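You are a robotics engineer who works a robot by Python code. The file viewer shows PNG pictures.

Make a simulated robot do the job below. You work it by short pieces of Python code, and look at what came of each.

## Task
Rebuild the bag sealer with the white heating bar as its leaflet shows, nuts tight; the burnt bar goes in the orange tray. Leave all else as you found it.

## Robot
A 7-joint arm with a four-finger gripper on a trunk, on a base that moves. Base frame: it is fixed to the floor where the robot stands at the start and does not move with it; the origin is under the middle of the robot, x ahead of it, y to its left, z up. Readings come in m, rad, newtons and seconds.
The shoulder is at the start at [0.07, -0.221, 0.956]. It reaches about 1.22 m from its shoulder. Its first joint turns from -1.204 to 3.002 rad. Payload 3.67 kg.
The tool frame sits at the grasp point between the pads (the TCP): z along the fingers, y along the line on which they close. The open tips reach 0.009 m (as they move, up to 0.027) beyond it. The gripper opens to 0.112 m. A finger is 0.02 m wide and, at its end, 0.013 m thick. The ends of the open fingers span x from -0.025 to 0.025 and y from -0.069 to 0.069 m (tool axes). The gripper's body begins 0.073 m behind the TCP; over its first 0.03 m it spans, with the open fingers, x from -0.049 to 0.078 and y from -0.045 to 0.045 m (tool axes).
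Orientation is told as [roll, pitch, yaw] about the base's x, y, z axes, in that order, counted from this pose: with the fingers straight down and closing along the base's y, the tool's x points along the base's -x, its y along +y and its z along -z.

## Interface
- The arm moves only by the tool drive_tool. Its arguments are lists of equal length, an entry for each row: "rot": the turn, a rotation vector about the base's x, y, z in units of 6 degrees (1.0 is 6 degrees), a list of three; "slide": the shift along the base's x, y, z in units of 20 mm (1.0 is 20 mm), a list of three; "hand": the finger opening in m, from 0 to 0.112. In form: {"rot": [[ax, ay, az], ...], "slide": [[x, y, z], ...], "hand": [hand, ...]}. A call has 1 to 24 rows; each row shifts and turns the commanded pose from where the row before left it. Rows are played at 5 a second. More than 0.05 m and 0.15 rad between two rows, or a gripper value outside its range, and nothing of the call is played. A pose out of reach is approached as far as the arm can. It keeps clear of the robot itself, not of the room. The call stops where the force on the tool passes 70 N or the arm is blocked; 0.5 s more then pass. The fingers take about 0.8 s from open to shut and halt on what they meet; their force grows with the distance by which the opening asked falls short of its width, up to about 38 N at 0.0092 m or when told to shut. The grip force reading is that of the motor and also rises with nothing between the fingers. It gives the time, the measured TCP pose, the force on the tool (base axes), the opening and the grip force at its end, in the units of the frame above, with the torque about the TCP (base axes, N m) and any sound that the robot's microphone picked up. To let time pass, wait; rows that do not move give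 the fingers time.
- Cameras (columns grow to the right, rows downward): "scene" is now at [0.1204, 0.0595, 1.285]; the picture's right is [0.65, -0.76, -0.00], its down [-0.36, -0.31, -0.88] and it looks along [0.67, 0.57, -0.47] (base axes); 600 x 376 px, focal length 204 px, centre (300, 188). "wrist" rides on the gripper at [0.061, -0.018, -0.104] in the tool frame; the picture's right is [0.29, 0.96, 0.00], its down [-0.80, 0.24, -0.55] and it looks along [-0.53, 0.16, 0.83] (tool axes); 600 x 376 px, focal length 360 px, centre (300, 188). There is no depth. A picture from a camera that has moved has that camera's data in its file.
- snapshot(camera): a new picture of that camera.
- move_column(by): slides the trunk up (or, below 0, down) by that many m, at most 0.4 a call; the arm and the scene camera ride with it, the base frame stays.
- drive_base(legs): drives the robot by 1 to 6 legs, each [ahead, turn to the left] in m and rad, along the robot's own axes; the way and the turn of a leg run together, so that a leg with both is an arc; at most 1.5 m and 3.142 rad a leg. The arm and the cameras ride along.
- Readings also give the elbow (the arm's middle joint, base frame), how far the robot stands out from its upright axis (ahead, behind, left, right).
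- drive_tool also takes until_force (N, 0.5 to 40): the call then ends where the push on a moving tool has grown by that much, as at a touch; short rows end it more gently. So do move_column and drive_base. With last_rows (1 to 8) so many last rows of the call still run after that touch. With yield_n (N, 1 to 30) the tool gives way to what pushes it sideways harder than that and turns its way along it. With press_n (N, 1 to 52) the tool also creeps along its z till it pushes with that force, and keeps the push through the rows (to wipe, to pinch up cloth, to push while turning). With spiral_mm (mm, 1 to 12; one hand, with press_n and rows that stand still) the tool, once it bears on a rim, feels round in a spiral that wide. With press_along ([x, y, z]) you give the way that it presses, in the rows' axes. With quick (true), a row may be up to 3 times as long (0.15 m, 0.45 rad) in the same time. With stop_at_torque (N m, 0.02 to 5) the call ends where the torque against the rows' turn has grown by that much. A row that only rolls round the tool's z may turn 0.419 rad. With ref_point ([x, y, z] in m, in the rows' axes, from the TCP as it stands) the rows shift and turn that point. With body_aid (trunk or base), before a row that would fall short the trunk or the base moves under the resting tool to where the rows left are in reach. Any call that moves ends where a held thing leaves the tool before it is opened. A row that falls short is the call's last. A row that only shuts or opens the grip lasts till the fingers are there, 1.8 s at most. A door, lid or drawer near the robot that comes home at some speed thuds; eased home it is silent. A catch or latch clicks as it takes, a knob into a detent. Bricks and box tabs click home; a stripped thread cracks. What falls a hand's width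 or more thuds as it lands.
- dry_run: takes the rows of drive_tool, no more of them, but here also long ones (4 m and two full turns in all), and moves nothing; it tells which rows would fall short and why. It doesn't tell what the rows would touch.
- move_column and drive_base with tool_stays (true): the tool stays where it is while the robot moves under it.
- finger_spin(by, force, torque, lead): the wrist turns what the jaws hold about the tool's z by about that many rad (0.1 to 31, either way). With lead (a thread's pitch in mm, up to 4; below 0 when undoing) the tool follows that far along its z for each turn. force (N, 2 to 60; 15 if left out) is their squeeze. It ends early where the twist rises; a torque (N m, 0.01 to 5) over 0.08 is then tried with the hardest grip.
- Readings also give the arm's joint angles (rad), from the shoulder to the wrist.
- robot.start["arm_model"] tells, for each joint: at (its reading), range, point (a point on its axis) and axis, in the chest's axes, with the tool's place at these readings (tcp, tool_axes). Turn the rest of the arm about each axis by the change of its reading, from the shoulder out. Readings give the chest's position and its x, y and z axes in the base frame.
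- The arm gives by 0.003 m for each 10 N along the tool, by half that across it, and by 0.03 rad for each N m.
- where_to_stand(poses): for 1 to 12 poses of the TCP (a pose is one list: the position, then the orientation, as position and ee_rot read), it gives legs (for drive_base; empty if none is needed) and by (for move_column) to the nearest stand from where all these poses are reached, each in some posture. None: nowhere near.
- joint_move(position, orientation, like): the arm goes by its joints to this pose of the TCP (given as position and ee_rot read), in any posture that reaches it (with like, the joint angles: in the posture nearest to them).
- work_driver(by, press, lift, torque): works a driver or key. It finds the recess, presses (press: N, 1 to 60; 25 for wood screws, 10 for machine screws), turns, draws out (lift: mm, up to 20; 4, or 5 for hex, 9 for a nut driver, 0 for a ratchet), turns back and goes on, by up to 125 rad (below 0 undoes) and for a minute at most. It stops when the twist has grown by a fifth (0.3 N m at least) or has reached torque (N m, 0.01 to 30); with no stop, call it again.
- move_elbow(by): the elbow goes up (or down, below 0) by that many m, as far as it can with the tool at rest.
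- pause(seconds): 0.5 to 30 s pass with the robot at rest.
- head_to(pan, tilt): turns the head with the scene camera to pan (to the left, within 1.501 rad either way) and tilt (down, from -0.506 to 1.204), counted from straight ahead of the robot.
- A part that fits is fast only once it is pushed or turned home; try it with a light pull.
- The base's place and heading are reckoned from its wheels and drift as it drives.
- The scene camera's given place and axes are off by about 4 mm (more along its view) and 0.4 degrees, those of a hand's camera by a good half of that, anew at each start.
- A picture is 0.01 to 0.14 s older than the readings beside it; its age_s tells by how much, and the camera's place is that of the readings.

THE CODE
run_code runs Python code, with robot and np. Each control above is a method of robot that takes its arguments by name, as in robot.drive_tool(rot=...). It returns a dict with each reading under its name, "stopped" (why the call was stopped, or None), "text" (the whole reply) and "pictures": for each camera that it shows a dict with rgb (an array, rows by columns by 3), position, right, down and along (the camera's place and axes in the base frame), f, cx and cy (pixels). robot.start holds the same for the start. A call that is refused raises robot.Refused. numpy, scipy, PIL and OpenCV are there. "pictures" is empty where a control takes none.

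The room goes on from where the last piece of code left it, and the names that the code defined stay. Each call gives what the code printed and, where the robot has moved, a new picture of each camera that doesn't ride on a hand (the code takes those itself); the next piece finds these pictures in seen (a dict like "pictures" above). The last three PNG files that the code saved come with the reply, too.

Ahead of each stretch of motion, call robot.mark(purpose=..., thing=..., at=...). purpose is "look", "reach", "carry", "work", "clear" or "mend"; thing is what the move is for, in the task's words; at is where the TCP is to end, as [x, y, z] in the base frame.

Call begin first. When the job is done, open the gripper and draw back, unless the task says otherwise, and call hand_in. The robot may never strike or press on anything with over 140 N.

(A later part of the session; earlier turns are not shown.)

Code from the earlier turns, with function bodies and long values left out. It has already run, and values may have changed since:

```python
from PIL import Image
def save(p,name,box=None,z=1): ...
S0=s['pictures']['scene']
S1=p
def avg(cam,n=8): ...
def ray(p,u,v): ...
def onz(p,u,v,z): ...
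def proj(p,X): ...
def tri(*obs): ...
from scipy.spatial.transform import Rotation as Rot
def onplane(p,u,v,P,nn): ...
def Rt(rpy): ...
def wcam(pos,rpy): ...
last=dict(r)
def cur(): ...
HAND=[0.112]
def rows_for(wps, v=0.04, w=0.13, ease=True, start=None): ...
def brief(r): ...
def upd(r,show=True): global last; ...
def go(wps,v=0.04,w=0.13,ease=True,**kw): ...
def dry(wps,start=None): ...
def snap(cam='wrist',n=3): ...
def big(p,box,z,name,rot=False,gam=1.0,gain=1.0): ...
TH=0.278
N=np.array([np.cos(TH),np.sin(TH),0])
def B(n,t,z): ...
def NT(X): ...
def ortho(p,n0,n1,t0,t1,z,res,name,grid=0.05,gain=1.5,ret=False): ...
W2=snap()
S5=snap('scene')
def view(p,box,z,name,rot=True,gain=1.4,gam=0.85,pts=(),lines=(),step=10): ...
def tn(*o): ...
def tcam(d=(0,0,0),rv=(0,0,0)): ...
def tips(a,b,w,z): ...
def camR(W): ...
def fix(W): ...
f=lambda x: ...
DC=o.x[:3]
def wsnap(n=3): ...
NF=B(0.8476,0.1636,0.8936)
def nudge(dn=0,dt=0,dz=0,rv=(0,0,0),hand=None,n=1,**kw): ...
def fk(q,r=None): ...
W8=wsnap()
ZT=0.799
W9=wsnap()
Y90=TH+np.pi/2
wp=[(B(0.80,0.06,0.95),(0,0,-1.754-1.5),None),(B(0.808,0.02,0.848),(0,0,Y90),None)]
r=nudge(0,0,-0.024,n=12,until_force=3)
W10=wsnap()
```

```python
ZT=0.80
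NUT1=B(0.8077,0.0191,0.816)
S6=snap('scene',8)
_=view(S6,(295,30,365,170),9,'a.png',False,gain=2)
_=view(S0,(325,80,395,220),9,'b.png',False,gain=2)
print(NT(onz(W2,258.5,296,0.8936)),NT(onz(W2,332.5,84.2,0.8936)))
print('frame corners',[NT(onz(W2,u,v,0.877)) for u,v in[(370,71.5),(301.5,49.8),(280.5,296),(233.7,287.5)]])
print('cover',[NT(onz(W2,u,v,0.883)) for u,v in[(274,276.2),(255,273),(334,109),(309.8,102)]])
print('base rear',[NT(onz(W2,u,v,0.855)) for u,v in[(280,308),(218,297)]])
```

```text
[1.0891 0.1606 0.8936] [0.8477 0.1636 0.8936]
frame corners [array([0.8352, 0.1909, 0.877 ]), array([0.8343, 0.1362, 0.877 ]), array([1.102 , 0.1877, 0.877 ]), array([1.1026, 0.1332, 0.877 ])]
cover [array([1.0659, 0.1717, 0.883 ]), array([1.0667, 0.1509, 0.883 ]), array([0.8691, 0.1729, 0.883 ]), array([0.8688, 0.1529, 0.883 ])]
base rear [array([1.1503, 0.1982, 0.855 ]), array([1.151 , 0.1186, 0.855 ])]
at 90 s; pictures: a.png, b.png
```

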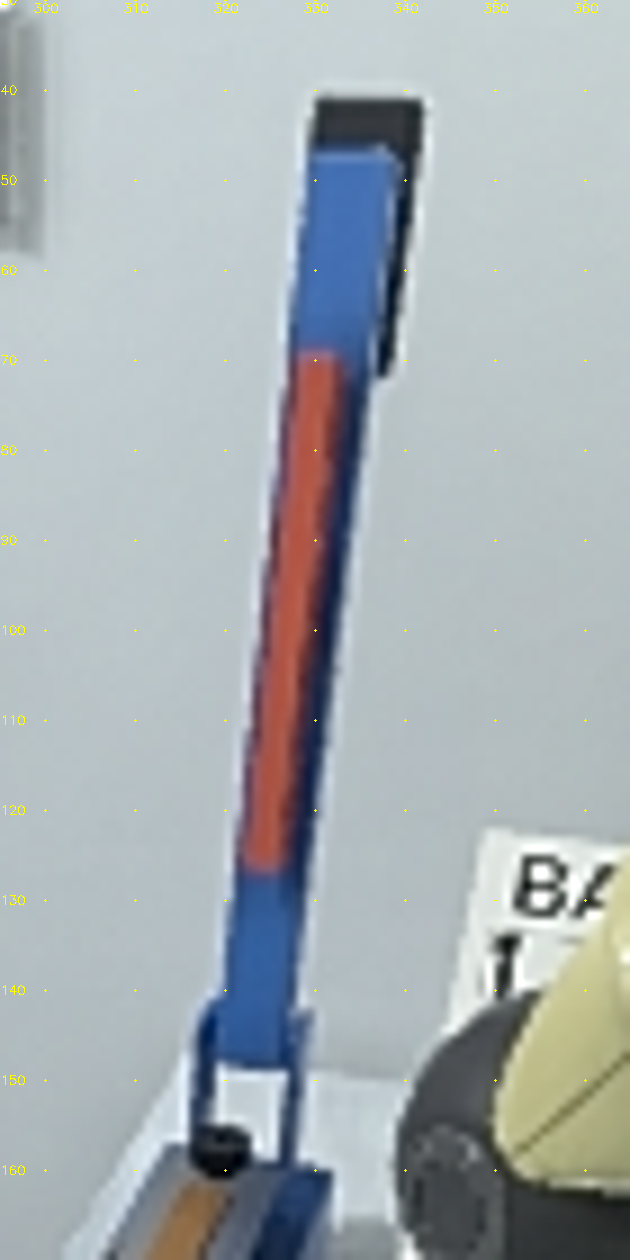

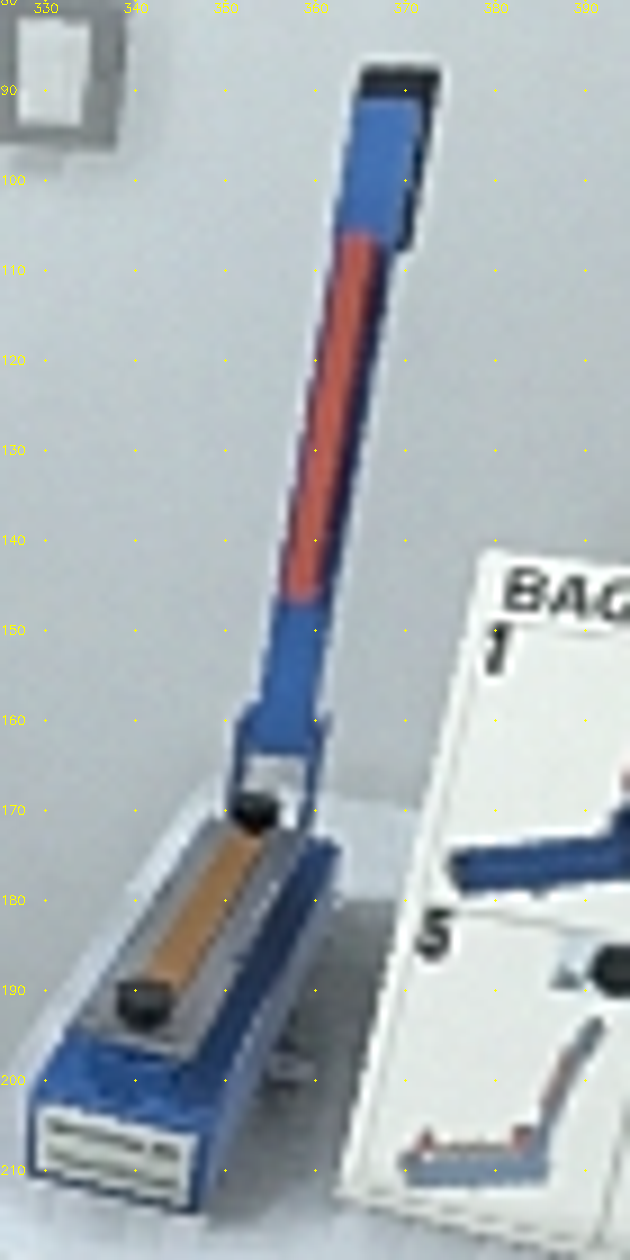

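```python
print(NT(onplane(S6,324.3,127,B(1.127,0,0),N)),NT(onplane(S6,330.3,69,B(1.161,0,0),N)),NT(onplane(S6,319.5,156.9,B(1.0885,0,0),N)),NT(onplane(S6,323,148.5,B(1.13,0,0),N)))
def box(W,x0,x1,y0,y1,z):
    return [W['tc']+W['Rt']@np.array(p_) for p_ in[(x0,y0,z),(x1,y0,z),(x1,y1,z),(x0,y1,z),(x0,y0,z)]]
S6c=dict(S6);S6c['position']=S6['position']+B(0,-0.007,0)
a=view(S6c,(320,135,400,250),9,None,False,gain=2.5)
b=view(S6c,(320,135,400,250),9,None,False,gain=2.5,lines=[box(W10,-.049,.049,-.045,.045,-.073),box(W10,-.025,.025,-.025,.025,.027)])
Image.fromarray(np.hstack([a,b])).save('a.png')
a=view(S1,(310,70,390,185),9,None,False,gain=2.5);b=view(S5,(275,50,355,165),9,None,False,gain=2.5)
Image.fromarray(np.hstack([a,b])).save('b.png')
```

```text
[1.127  0.167  0.9941] [1.161  0.1676 1.1769] [1.0885 0.1699 0.8891] [1.13   0.1665 0.9057]
at 90 s; pictures: a.png, b.png
```

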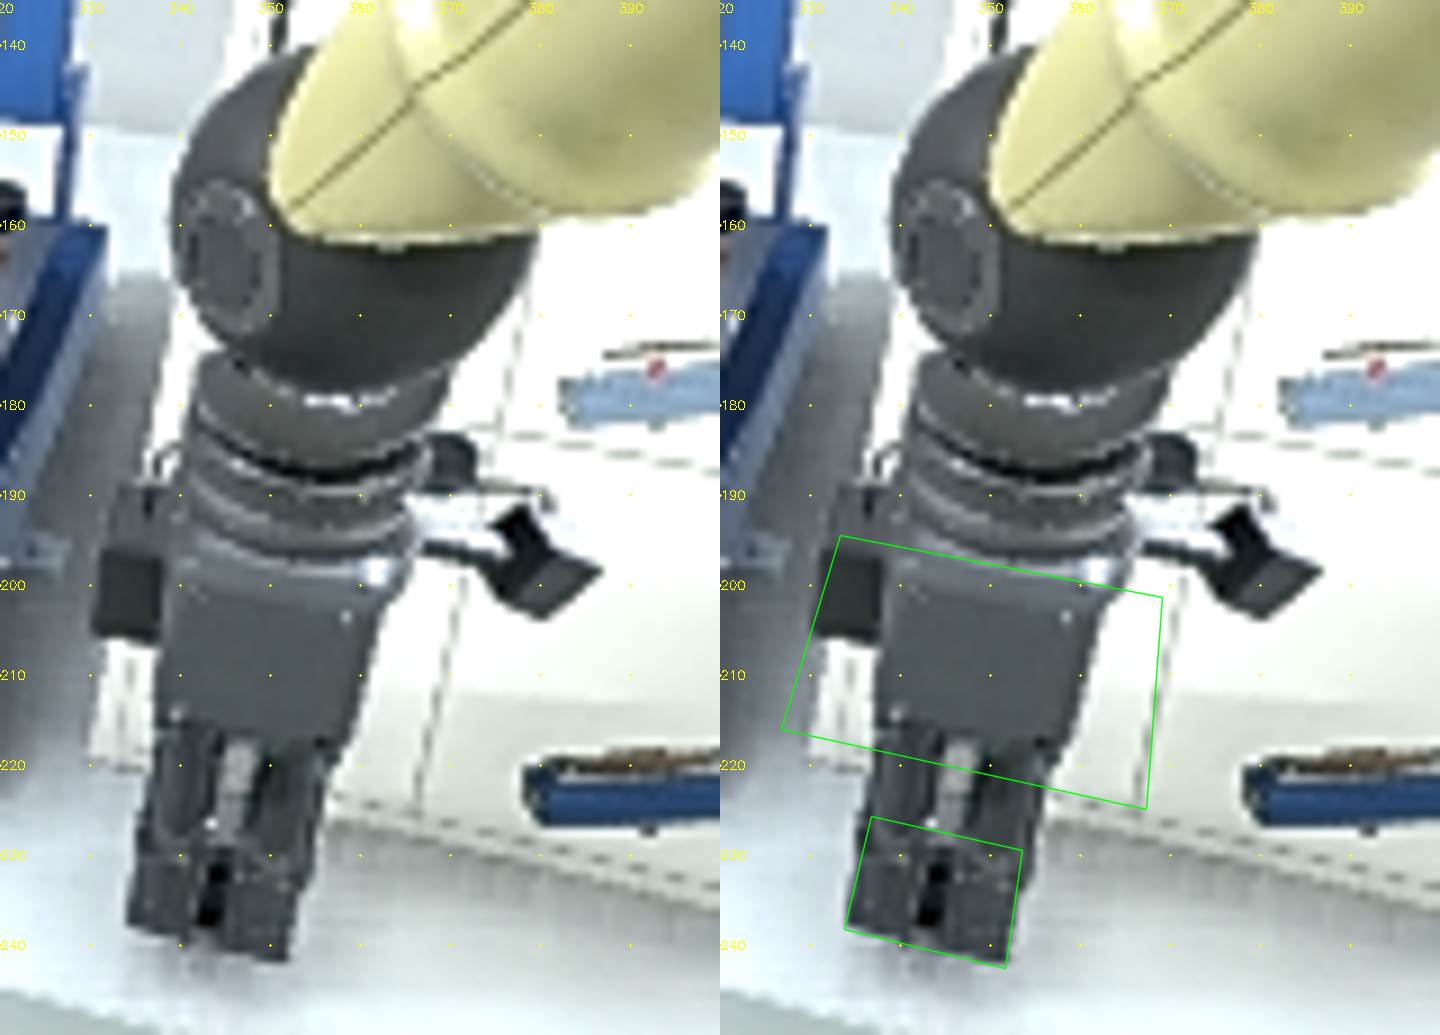

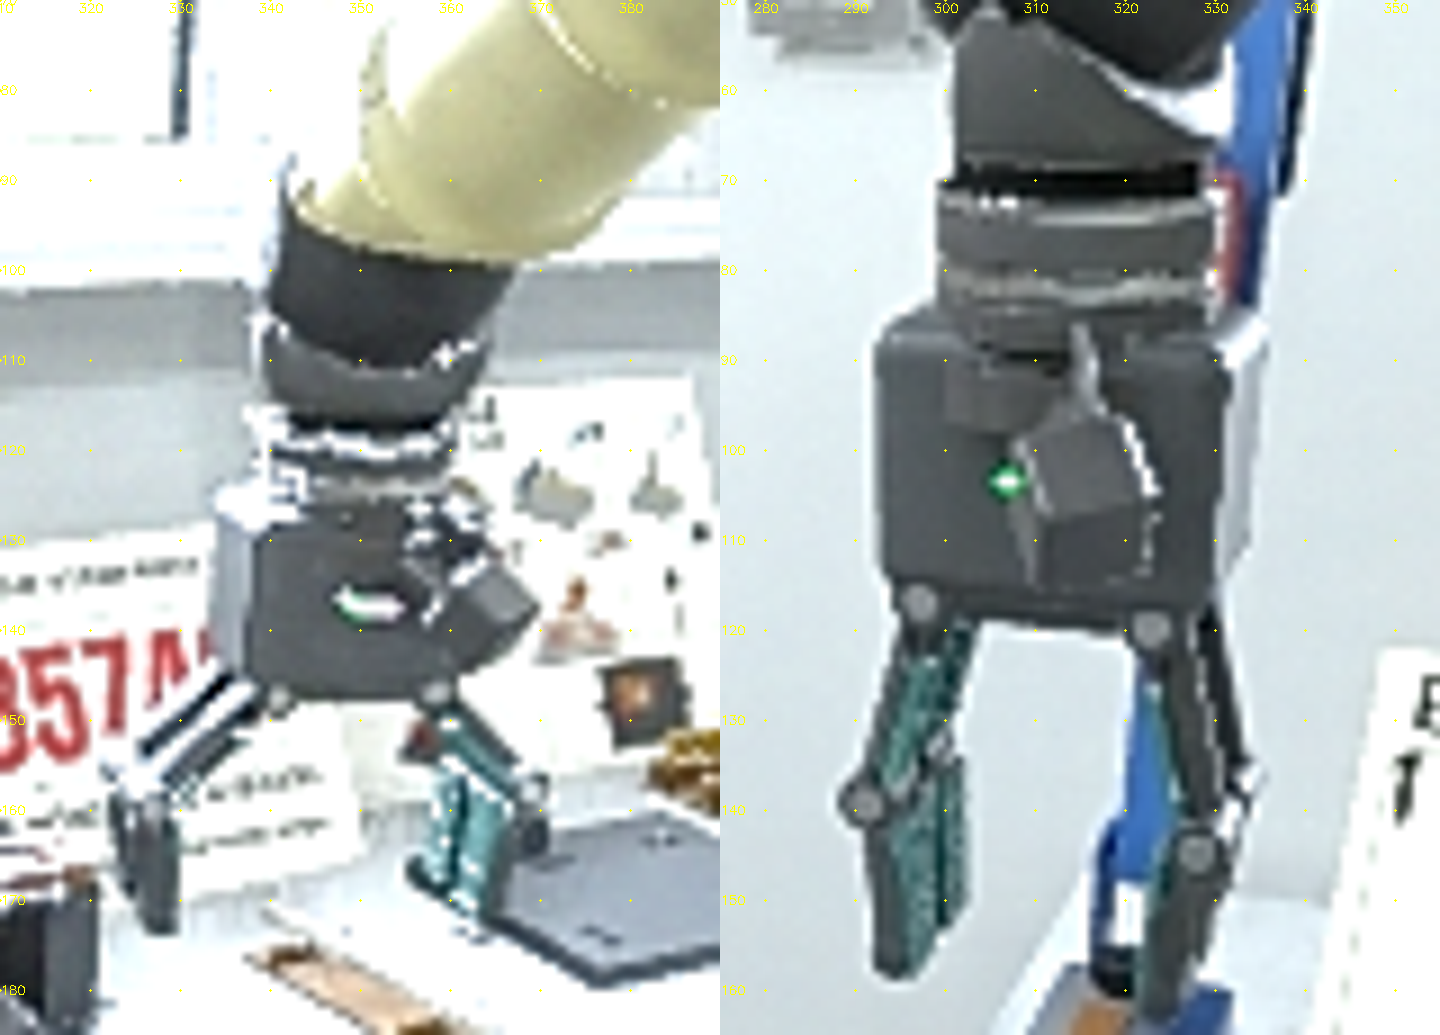

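```python
for uv in [(330.3,205.5),(331.5,196),(333.3,189)]:
    X=onplane(S6c,*uv,W10['tc']+W10['Rt']@np.array([0,.02,0]),W10['Rt'][:,1]);print(W10['Rt'].T@(X-W10['tc']))
robot.mark(purpose="clear",thing="front nut",at=B(0.808,0.02,0.88).tolist())
nudge(hand=0.038)
nudge(0,0,0.04,n=2)
W11=wsnap()
robot.mark(purpose="reach",thing="rear nut",at=B(1.07,0.161,0.913).tolist())
go([(B(0.80,0.05,0.97),(0,0,Y90-0.6),None),(B(0.85,0.15,1.04),(0,0,TH+0.3),None),(B(0.99,0.17,1.06),(0,-0.15,TH-0.05),0.05)],w=0.145)
W12=wsnap()
_=view(W12,(130,100,430,340),5,'a.png',step=10)
_=view(W11,(130,0,430,240),3,'b.png',step=20,pts=[NUT1])
```

```text
[-0.0463  0.02   -0.0875]
[-0.0462  0.02   -0.1188]
[-0.0439  0.02   -0.1409]
{'stopped': None, 'time': 91.0, 'position': [0.7713, 0.2393, 0.8343], 'ee_rot': [0.001, 0.001, 1.846], 'force': [0.5, -0.3, -0.4], 'ft_torque': [-0.04, 0.03, -0.01], 'grip_width': 0.0376, 'gripper_force': 0.1, 'joint angles': [2.77, 0.106, 0.386, 2.251, -0.407, -0.62, -0.695]}
  > mean force: [-0.05, 0.03, 0.05]
  > joints allow a turn about the tool's z of: [1.745, -2.967]
{'stopped': None, 'time': 91.9, 'position': [0.772, 0.241, 0.8755], 'ee_rot': [0.001, 0.001, 1.846], 'force': [-1.1, 0.5, 0.2], 'ft_torque': [-0.01, 0.0, 0.02], 'grip_width': 0.0376, 'gripper_force': 0.0, 'joint angles': [2.827, 0.141, 0.407, 2.227, -0.384, -0.714, -0.709]}
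  > joints allow a turn about the tool's z of: [1.571, -2.967]
tc [0.8094 0.0202 0.875 ] [0.0015 0.0023 1.8465]
{'stopped': None, 'time': 95.3, 'position': [0.9031, 0.4344, 1.0566], 'ee_rot': [-0.004, -0.152, 0.228], 'force': [0.1, -0.5, -0.2], 'ft_torque': [0.0, 0.0, -0.01], 'grip_width': 0.0495, 'gripper_force': 0.1, 'joint angles': [2.789, -0.182, 0.305, 1.562, -0.037, -1.065, 0.63]}
  > joints allow a turn about the tool's z of: [0.349, -4.363]
tc [0.9884 0.1709 1.0581] [-0.0019 -0.1516  0.2263]
at 95 s; pictures: scene, a.png, b.png
```

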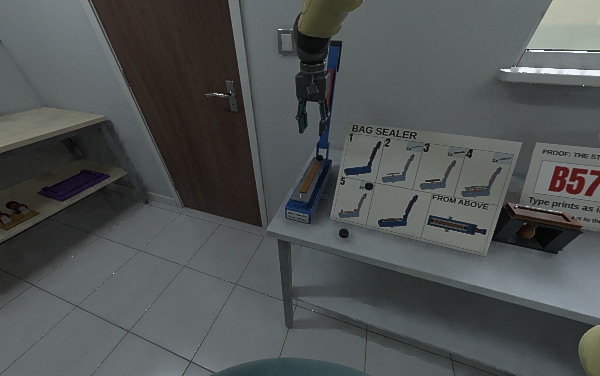

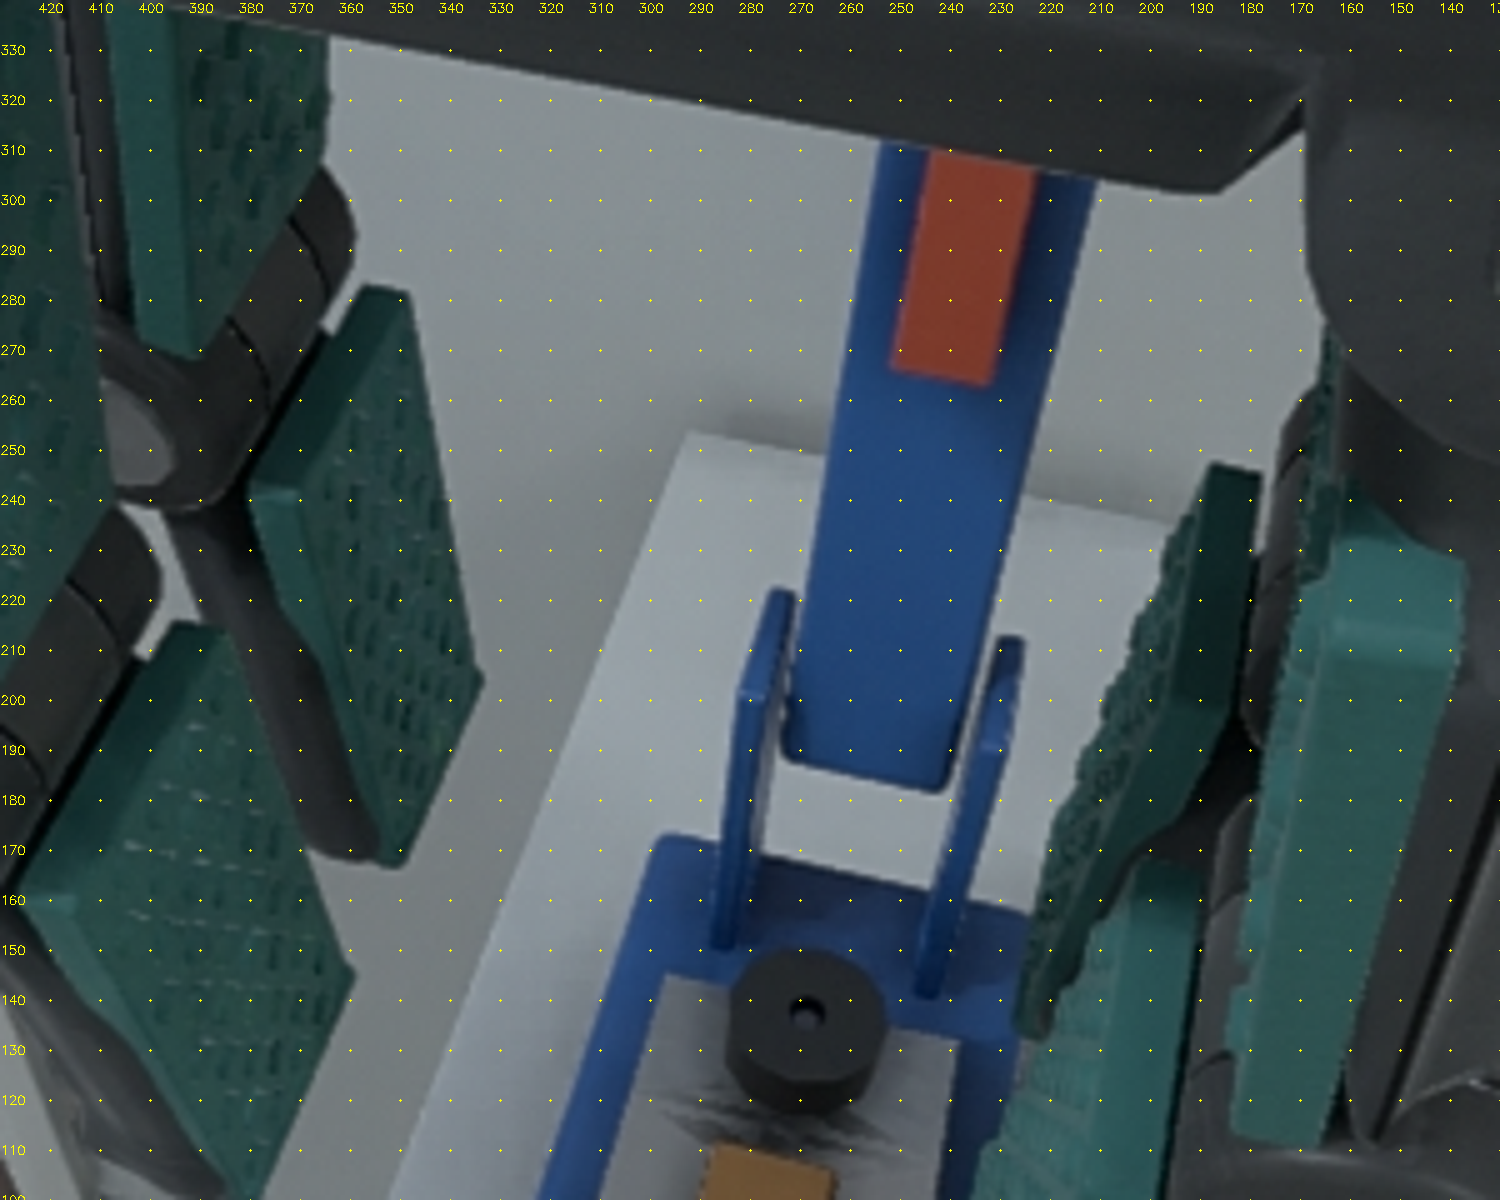

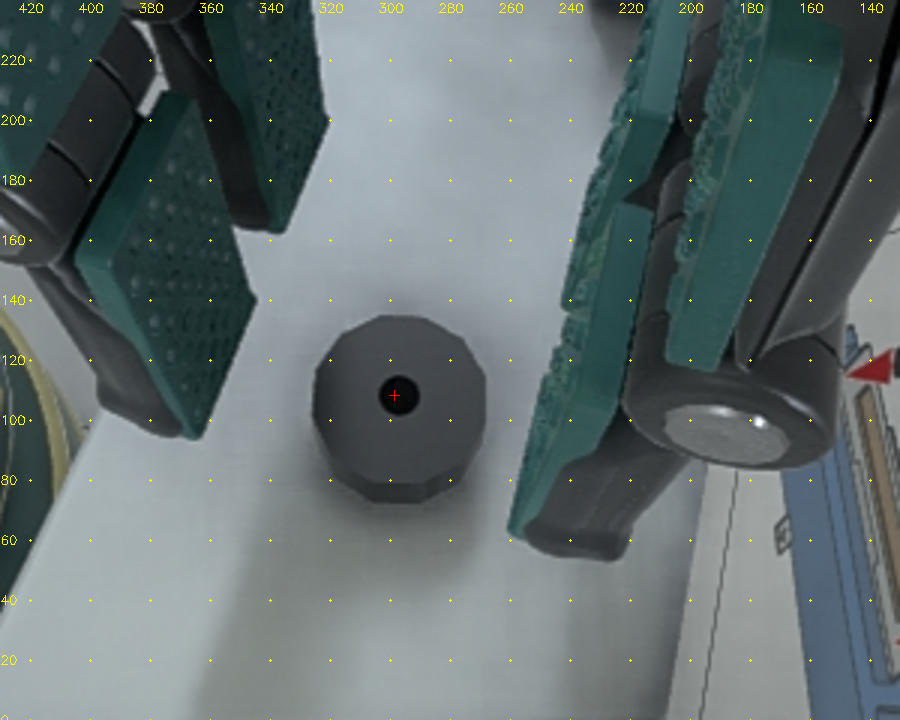

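```python
NUT1=onz(W11,297.2,108.3,0.816);print(NT(NUT1))
go([(B(1.055,0.165,1.035),(0,-0.15,TH),None)],v=0.03)
W13=wsnap()
go([(B(1.058,0.162,0.99),(0,-0.15,TH),None)],v=0.03)
W14=wsnap()
_=view(W12,(200,100,320,320),6,'a.png')
_=view(W13,(200,30,360,320),5,'b.png')
_=view(W14,(180,60,350,330),5.5,'c.png')
```

```text
[0.8084 0.0193 0.816 ]
{'stopped': None, 'time': 96.6, 'position': [0.9697, 0.448, 1.0342], 'ee_rot': [0.0, -0.146, 0.274], 'force': [0.1, -0.5, -1.0], 'ft_torque': [0.01, -0.01, 0.0], 'grip_width': 0.0495, 'gripper_force': 0.2, 'joint angles': [2.658, -0.157, 0.271, 1.433, -0.07, -1.075, 0.555]}
  > joints allow a turn about the tool's z of: [0.524, -4.189]
tc [1.0552 0.1631 1.0338] [ 0.0025 -0.1451  0.273 ]
{'stopped': None, 'time': 97.5, 'position': [0.9738, 0.4449, 0.9922], 'ee_rot': [0.006, -0.153, 0.278], 'force': [-0.5, 0.0, -0.5], 'ft_torque': [0.0, -0.03, 0.0], 'grip_width': 0.0495, 'gripper_force': 0.0, 'joint angles': [2.63, -0.164, 0.262, 1.484, -0.073, -0.988, 0.553]}
  > joints allow a turn about the tool's z of: [0.349, -4.189]
tc [1.0583 0.1614 0.9903] [ 0.0055 -0.1544  0.277 ]
at 97 s; pictures: scene, a.png, b.png, c.png
```

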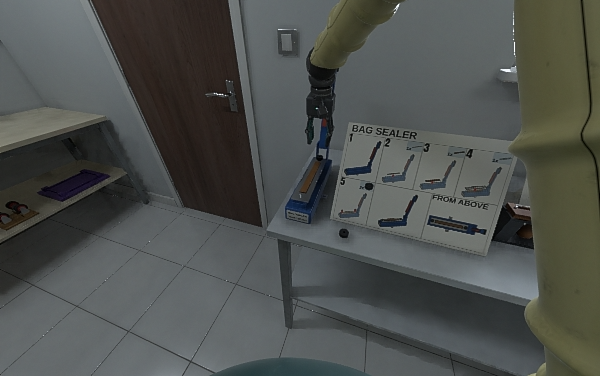

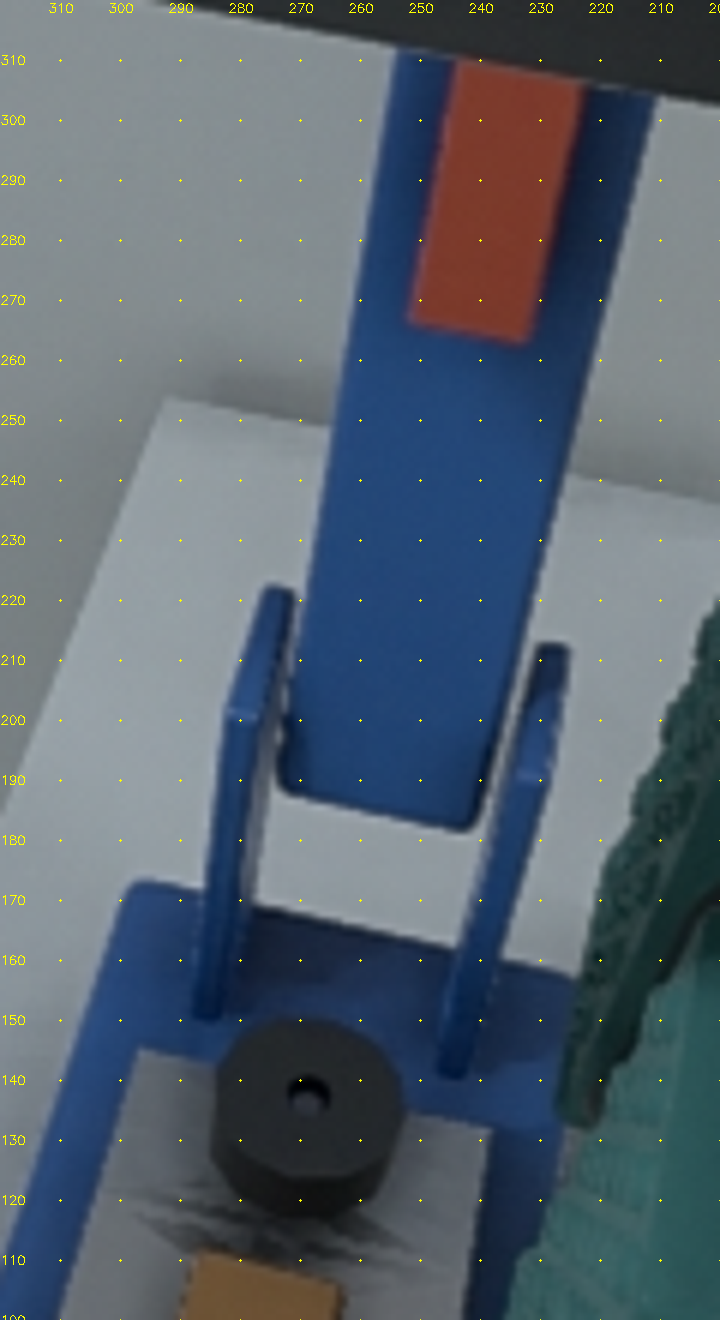

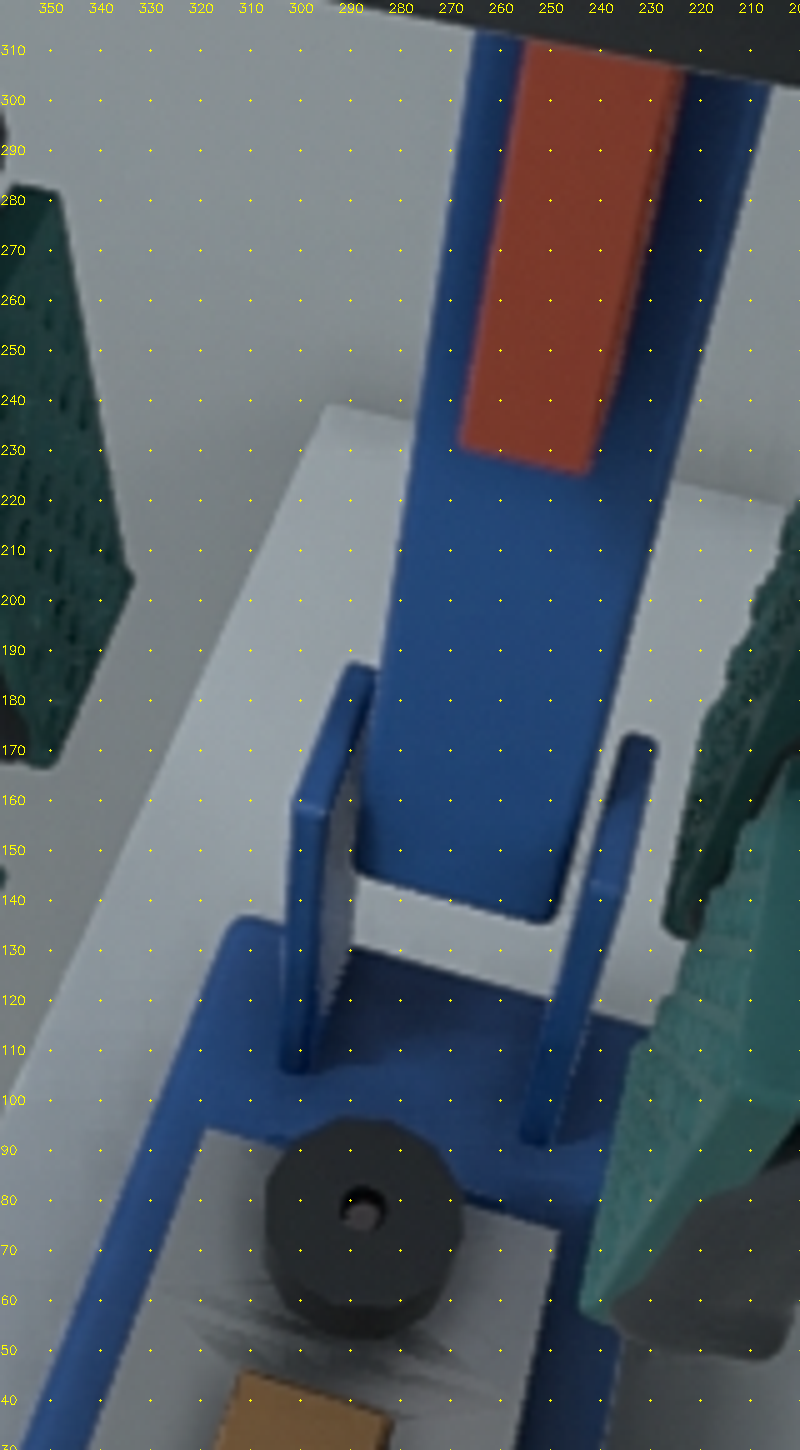

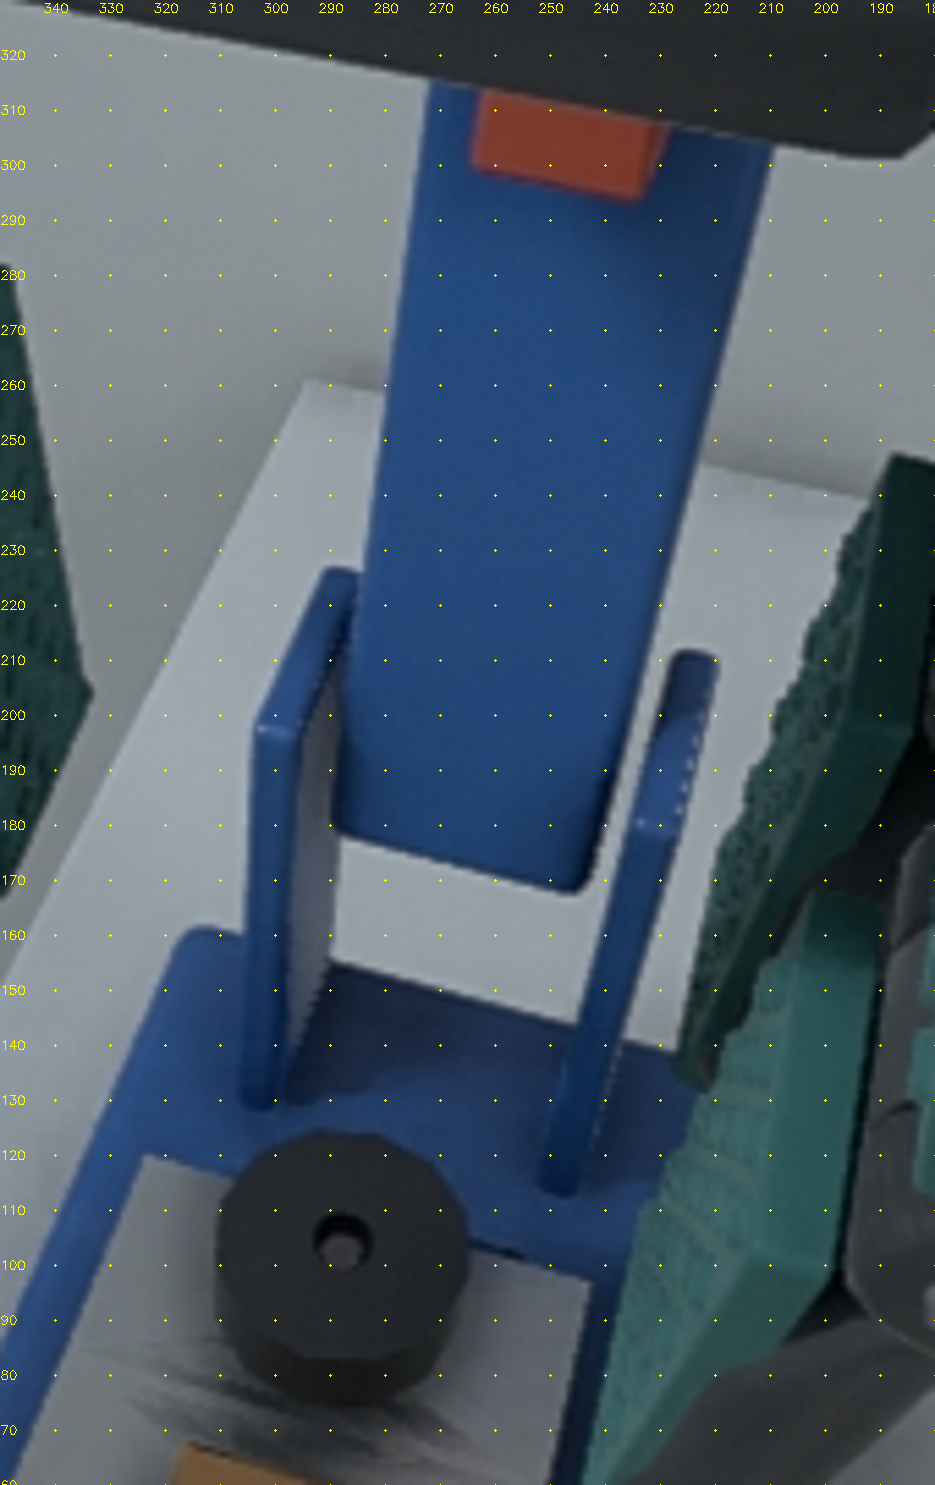

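```python
print('nut');tn((W12,268.6,137.6),(W13,287.5,78.4),(W14,287.6,104.2));tn((W12,268.6,137.6),(W13,287.5,78.4),(W14,287.6,104.2),(W2,258.5,296))
print([NT(onz(*o,0.8936)) for o in[(W12,268.6,137.6),(W13,287.5,78.4),(W14,287.6,104.2)]])
print('pad');tn((W12,252.3,266.3),(W13,268.5,230.5),(W14,264.5,299.5));tn((W12,231.8,262.5),(W13,242.3,225),(W14,233.5,293.5))
print('cheek');tn((W12,280,201),(W13,298.5,157.8),(W14,300,196.7));tn((W12,231,190.7),(W13,239,143.8),(W14,230.5,180));tn((W12,285.5,150),(W13,301,105.3),(W14,303,128.3))
print('lever end');tn((W12,242,181.5),(W13,250.5,135.8),(W14,245.5,167.8))
print('frame');tn((W12,297,145.5),(W13,319,94.5),(W14,324,120.5));tn((W12,238,132),(W13,248,73.7),(W14,242,97))
print('cover');tn((W12,287,111.8),(W13,312,46.3),(W14,316.5,68))
_=ortho(W14,1.06,1.12,0.13,0.19,0.8936,0.0001,'a.png',0.005,2)
```

```text
nut
[1.0854 0.1611 0.8989] [[-1.4, -1.3], [1.3, 0.2], [0.5, 1.9]]
[1.0875 0.1611 0.895 ] [[-1.4, -1.8], [0.8, 0.6], [-0.1, 1.7], [0.6, 0.2]]
[array([1.09  , 0.1625, 0.8936]), array([1.088 , 0.1605, 0.8936]), array([1.0873, 0.1609, 0.8936])]
pad
[1.1292 0.1684 0.9962] [[-1.1, -2.3], [1.3, 2.2], [0.1, 1.1]]
[1.1285 0.1539 0.9967] [[-0.8, -2.1], [1.4, 1.8], [-0.5, 1.4]]
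cheek
[1.1261 0.1817 0.9278] [[-1.3, -2.0], [1.2, 1.1], [0.5, 1.7]]
[1.1272 0.1399 0.927 ] [[-0.8, -1.4], [0.7, 0.2], [0.2, 1.9]]
[1.1248 0.1806 0.8563] [[-1.3, -1.3], [1.3, 0.4], [0.2, 1.5]]
lever end
[1.1317 0.1464 0.9079] [[-1.1, -1.4], [1.4, 0.3], [-0.1, 1.7]]
frame
[1.099  0.1878 0.8814] [[-1.3, -1.3], [1.3, 0.6], [0.3, 1.3]]
[1.0965 0.1344 0.8853] [[-1.3, -0.9], [1.3, 0.0], [0.3, 1.4]]
cover
[1.0648 0.1715 0.8868] [[-1.5, -1.1], [1.3, 0.5], [0.5, 1.2]]
at 97 s; pictures: a.png
```

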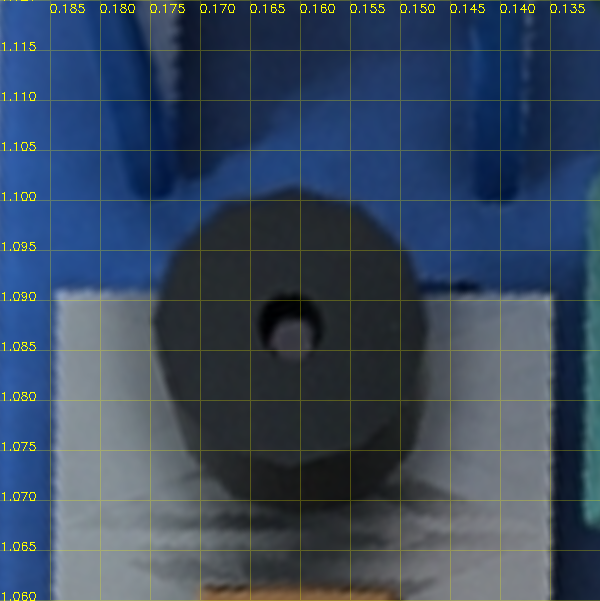

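```python
NR=B(1.088,0.161,0.8936)
D=0.016
def dirn(y): return np.array([np.cos(y),np.sin(y),0])
YA=TH-0.02-np.pi/4;YB=YA+np.pi/2
def gp(y,z,c=None): 
    c=NR if c is None else c
    p_=c-D*dirn(y);p_[2]=z;return p_
dry([(gp(YA,0.94),(0,0,YA),0.04),(gp(YA,0.9125),None,None),(gp(YB,0.9125),(0,0,YB),None),(gp(YA,0.9125),(0,0,YA),None)])
print(last['elbow'])
```

```text
every row is in reach
[0.6227, 0.1169, 1.3849]
at 97 s; pictures: scene
```

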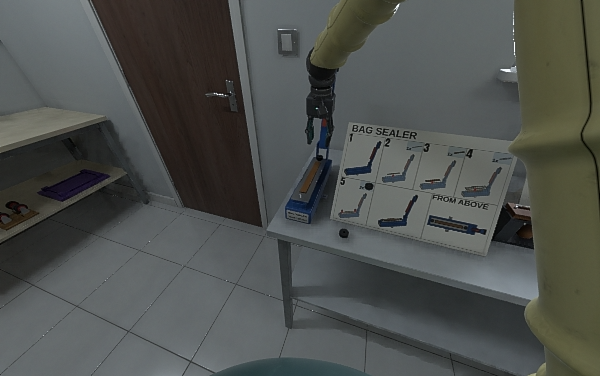

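```python
go([(gp(YA,0.945)-0.004*N,(0,0,YA),0.038)],w=0.12,v=0.02)
W15=wsnap()
_=view(W15,(170,60,410,300),5,'a.png',pts=[NR],gain=1.8)
_=ortho(W15,1.06,1.12,0.13,0.19,0.8936,0.0001,'b.png',0.005,2)
```

```text
{'stopped': None, 'time': 99.6, 'position': [0.9842, 0.463, 0.9473], 'ee_rot': [-0.003, -0.003, -0.523], 'force': [0.0, -0.1, -0.3], 'ft_torque': [0.03, 0.01, 0.02], 'grip_width': 0.0377, 'gripper_force': 0.1, 'joint angles': [2.512, -0.211, 0.197, 1.363, 0.052, -1.122, 1.271]}
  > joints allow a turn about the tool's z of: [0.175, -4.887]
tc [1.0736 0.1742 0.9473] [-0.0031 -0.0028 -0.5246]
at 100 s; pictures: scene, a.png, b.png
```

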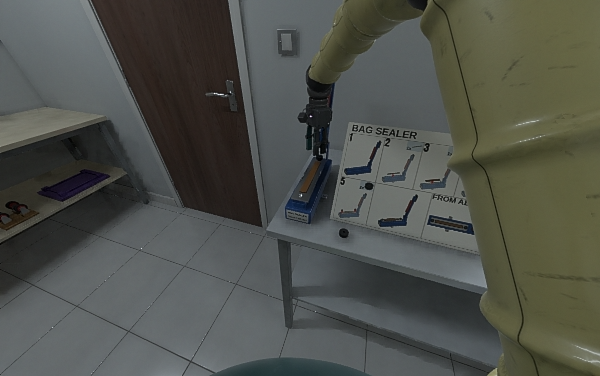

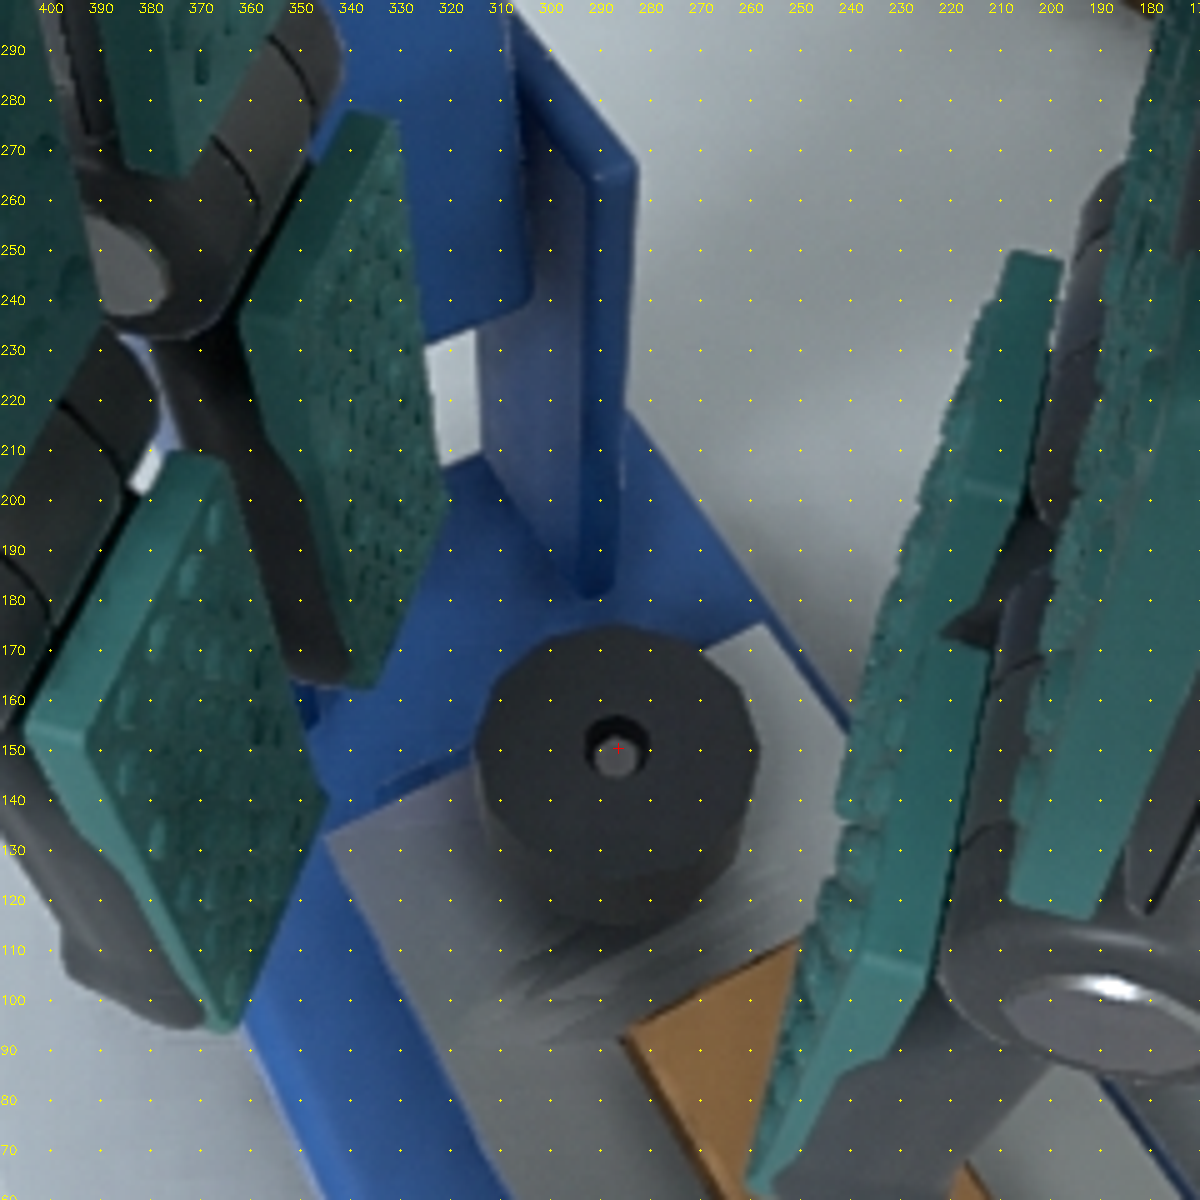

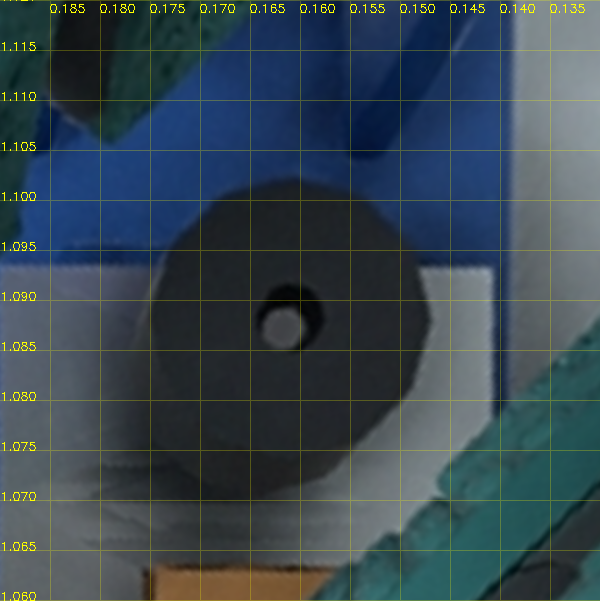

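```python
upd(robot.move_elbow(by=-0.07));print(last['elbow'])
def relgo(tgt,W,yaw=None,n=1,hand=None,rpy=None,**kw):
    # relative move from the best estimate of the present pose
    p0=(W['tc']+np.array(last['position']))/2
    d=NT(np.array(tgt)-p0);rv=(0,0,0)
    if yaw is not None: rpy=(0,0,yaw)
    if rpy is not None:
        Rm=Rot.from_matrix([W['Rt'],Rt(last['ee_rot'])]).mean().as_matrix();rv=Rot.from_matrix(Rt(rpy)@Rm.T).as_rotvec()
    return nudge(*d,rv=rv,n=n,hand=hand,**kw)
W=wsnap()
r=relgo(gp(YA,0.9128),W,yaw=YA,n=7,until_force=5)
W16=wsnap();print(NT(gp(YA,0.9125)))
_=view(W16,(190,100,390,260),6,'a.png',pts=[NR],gain=1.8)
```

```text
{'stopped': None, 'time': 101.6, 'position': [0.9839, 0.463, 0.9474], 'ee_rot': [-0.003, -0.003, -0.523], 'force': [0.8, 0.5, 0.2], 'ft_torque': [-0.05, -0.05, 0.02], 'grip_width': 0.0377, 'gripper_force': 0.0, 'joint angles': [2.286, 0.194, 0.824, 1.365, -0.731, -1.292, 1.775]}
[0.8158, 0.0271, 1.2741]
tc [1.0733 0.1744 0.9474] [-0.0032 -0.0039 -0.5236]
{'stopped': None, 'time': 103.5, 'position': [0.9882, 0.4603, 0.9116], 'ee_rot': [-0.001, 0.006, -0.531], 'force': [0.6, -0.5, 0.4], 'ft_torque': [-0.02, -0.01, 0.01], 'grip_width': 0.0377, 'gripper_force': 0.2, 'joint angles': [2.257, 0.202, 0.808, 1.389, -0.749, -1.239, 1.791]}
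  > joints allow a turn about the tool's z of: [1.745, -5.061]
tc [1.0749 0.1715 0.9105] [ 0.0005  0.0058 -0.5313]
[1.0769 0.1725 0.9125]
at 103 s; pictures: scene, a.png
```

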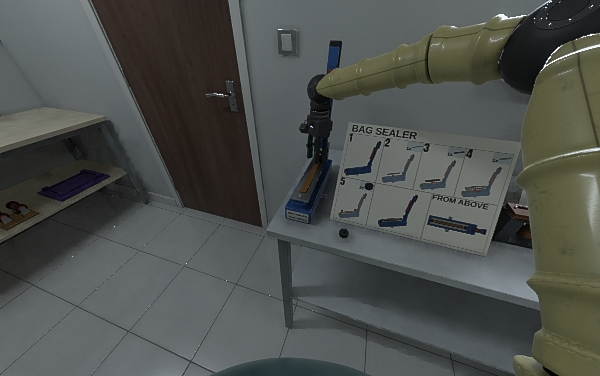

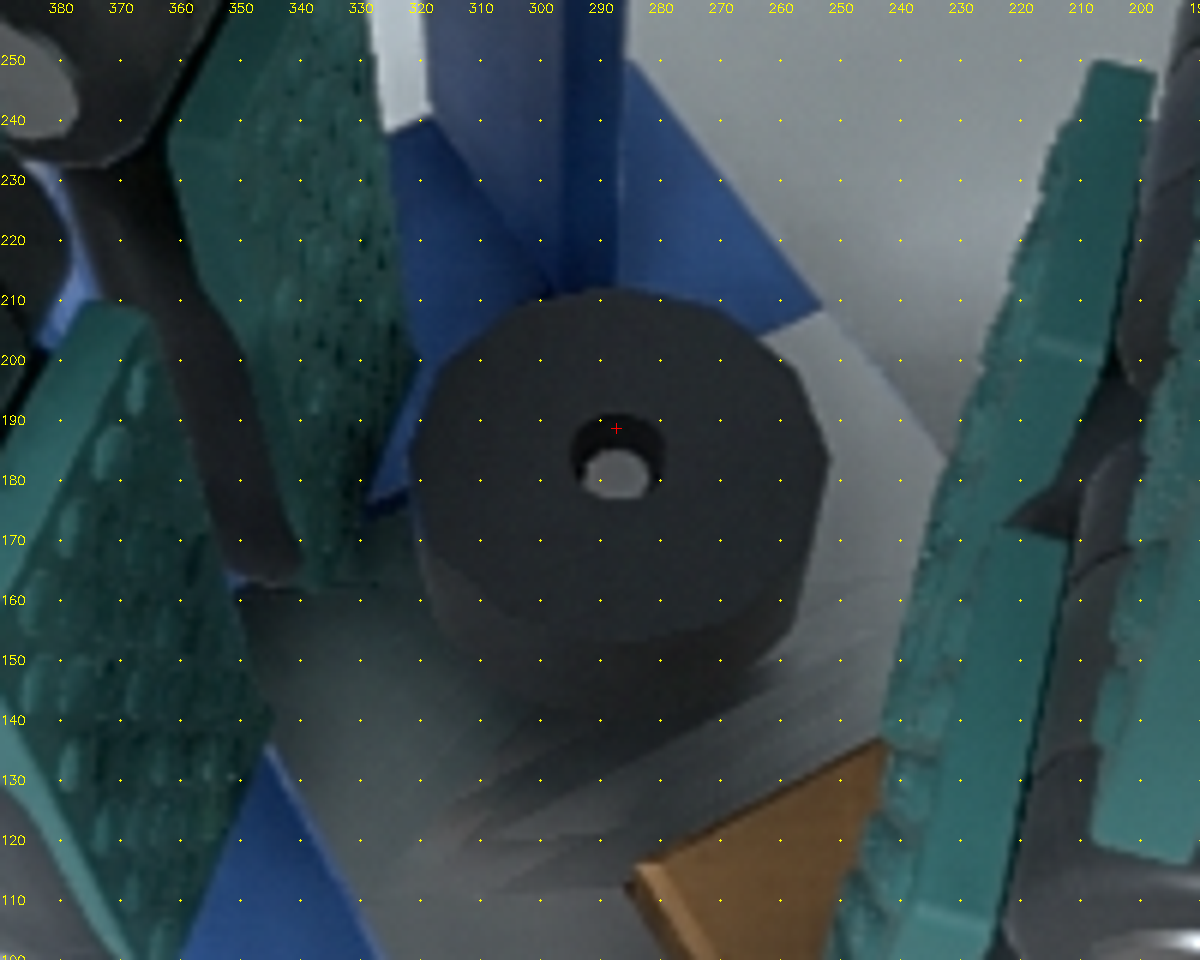

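```python
TC=tcam(DC)
def intool(u,v,z): return onz(TC,u,v,z)
print(intool(287,184,0.018),intool(293.5,150.6,0.0175),NT(fk(last['joint angles'])[0]))
robot.mark(purpose="work",thing="rear nut",at=gp(YB,0.918).tolist())
nudge(0,0,0.001,hand=0.034)
nudge(hand=0.0)
W17=wsnap()
_=view(W17,(190,100,390,260),6,'a.png',pts=[NR],gain=1.8)
```

```text
[-0.0154  0.0017  0.018 ] [-0.     -0.      0.0175] [1.0771 0.1711 0.9112]
{'stopped': None, 'time': 104.1, 'position': [0.9867, 0.4598, 0.9129], 'ee_rot': [-0.001, 0.006, -0.531], 'force': [0.0, -0.6, 1.0], 'ft_torque': [0.0, -0.03, -0.05], 'grip_width': 0.0336, 'gripper_force': 0.1, 'joint angles': [2.26, 0.202, 0.808, 1.391, -0.747, -1.241, 1.789]}
  > joints allow a turn about the tool's z of: [1.745, -5.061]
{'stopped': None, 'time': 104.7, 'position': [0.9888, 0.4605, 0.9136], 'ee_rot': [0.005, 0.005, -0.53], 'force': [4.1, 6.1, 1.3], 'ft_torque': [0.09, -0.04, 0.09], 'grip_width': 0.0278, 'gripper_force': 37.9, 'joint angles': [2.258, 0.202, 0.81, 1.389, -0.749, -1.237, 1.787]}
  > mean force: [2.34, 3.97, 0.4]
  > joints allow a turn about the tool's z of: [1.745, -5.061]
tc [1.0775 0.1719 0.9125] [ 0.0046  0.0056 -0.5279]
at 105 s; pictures: scene, a.png
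```

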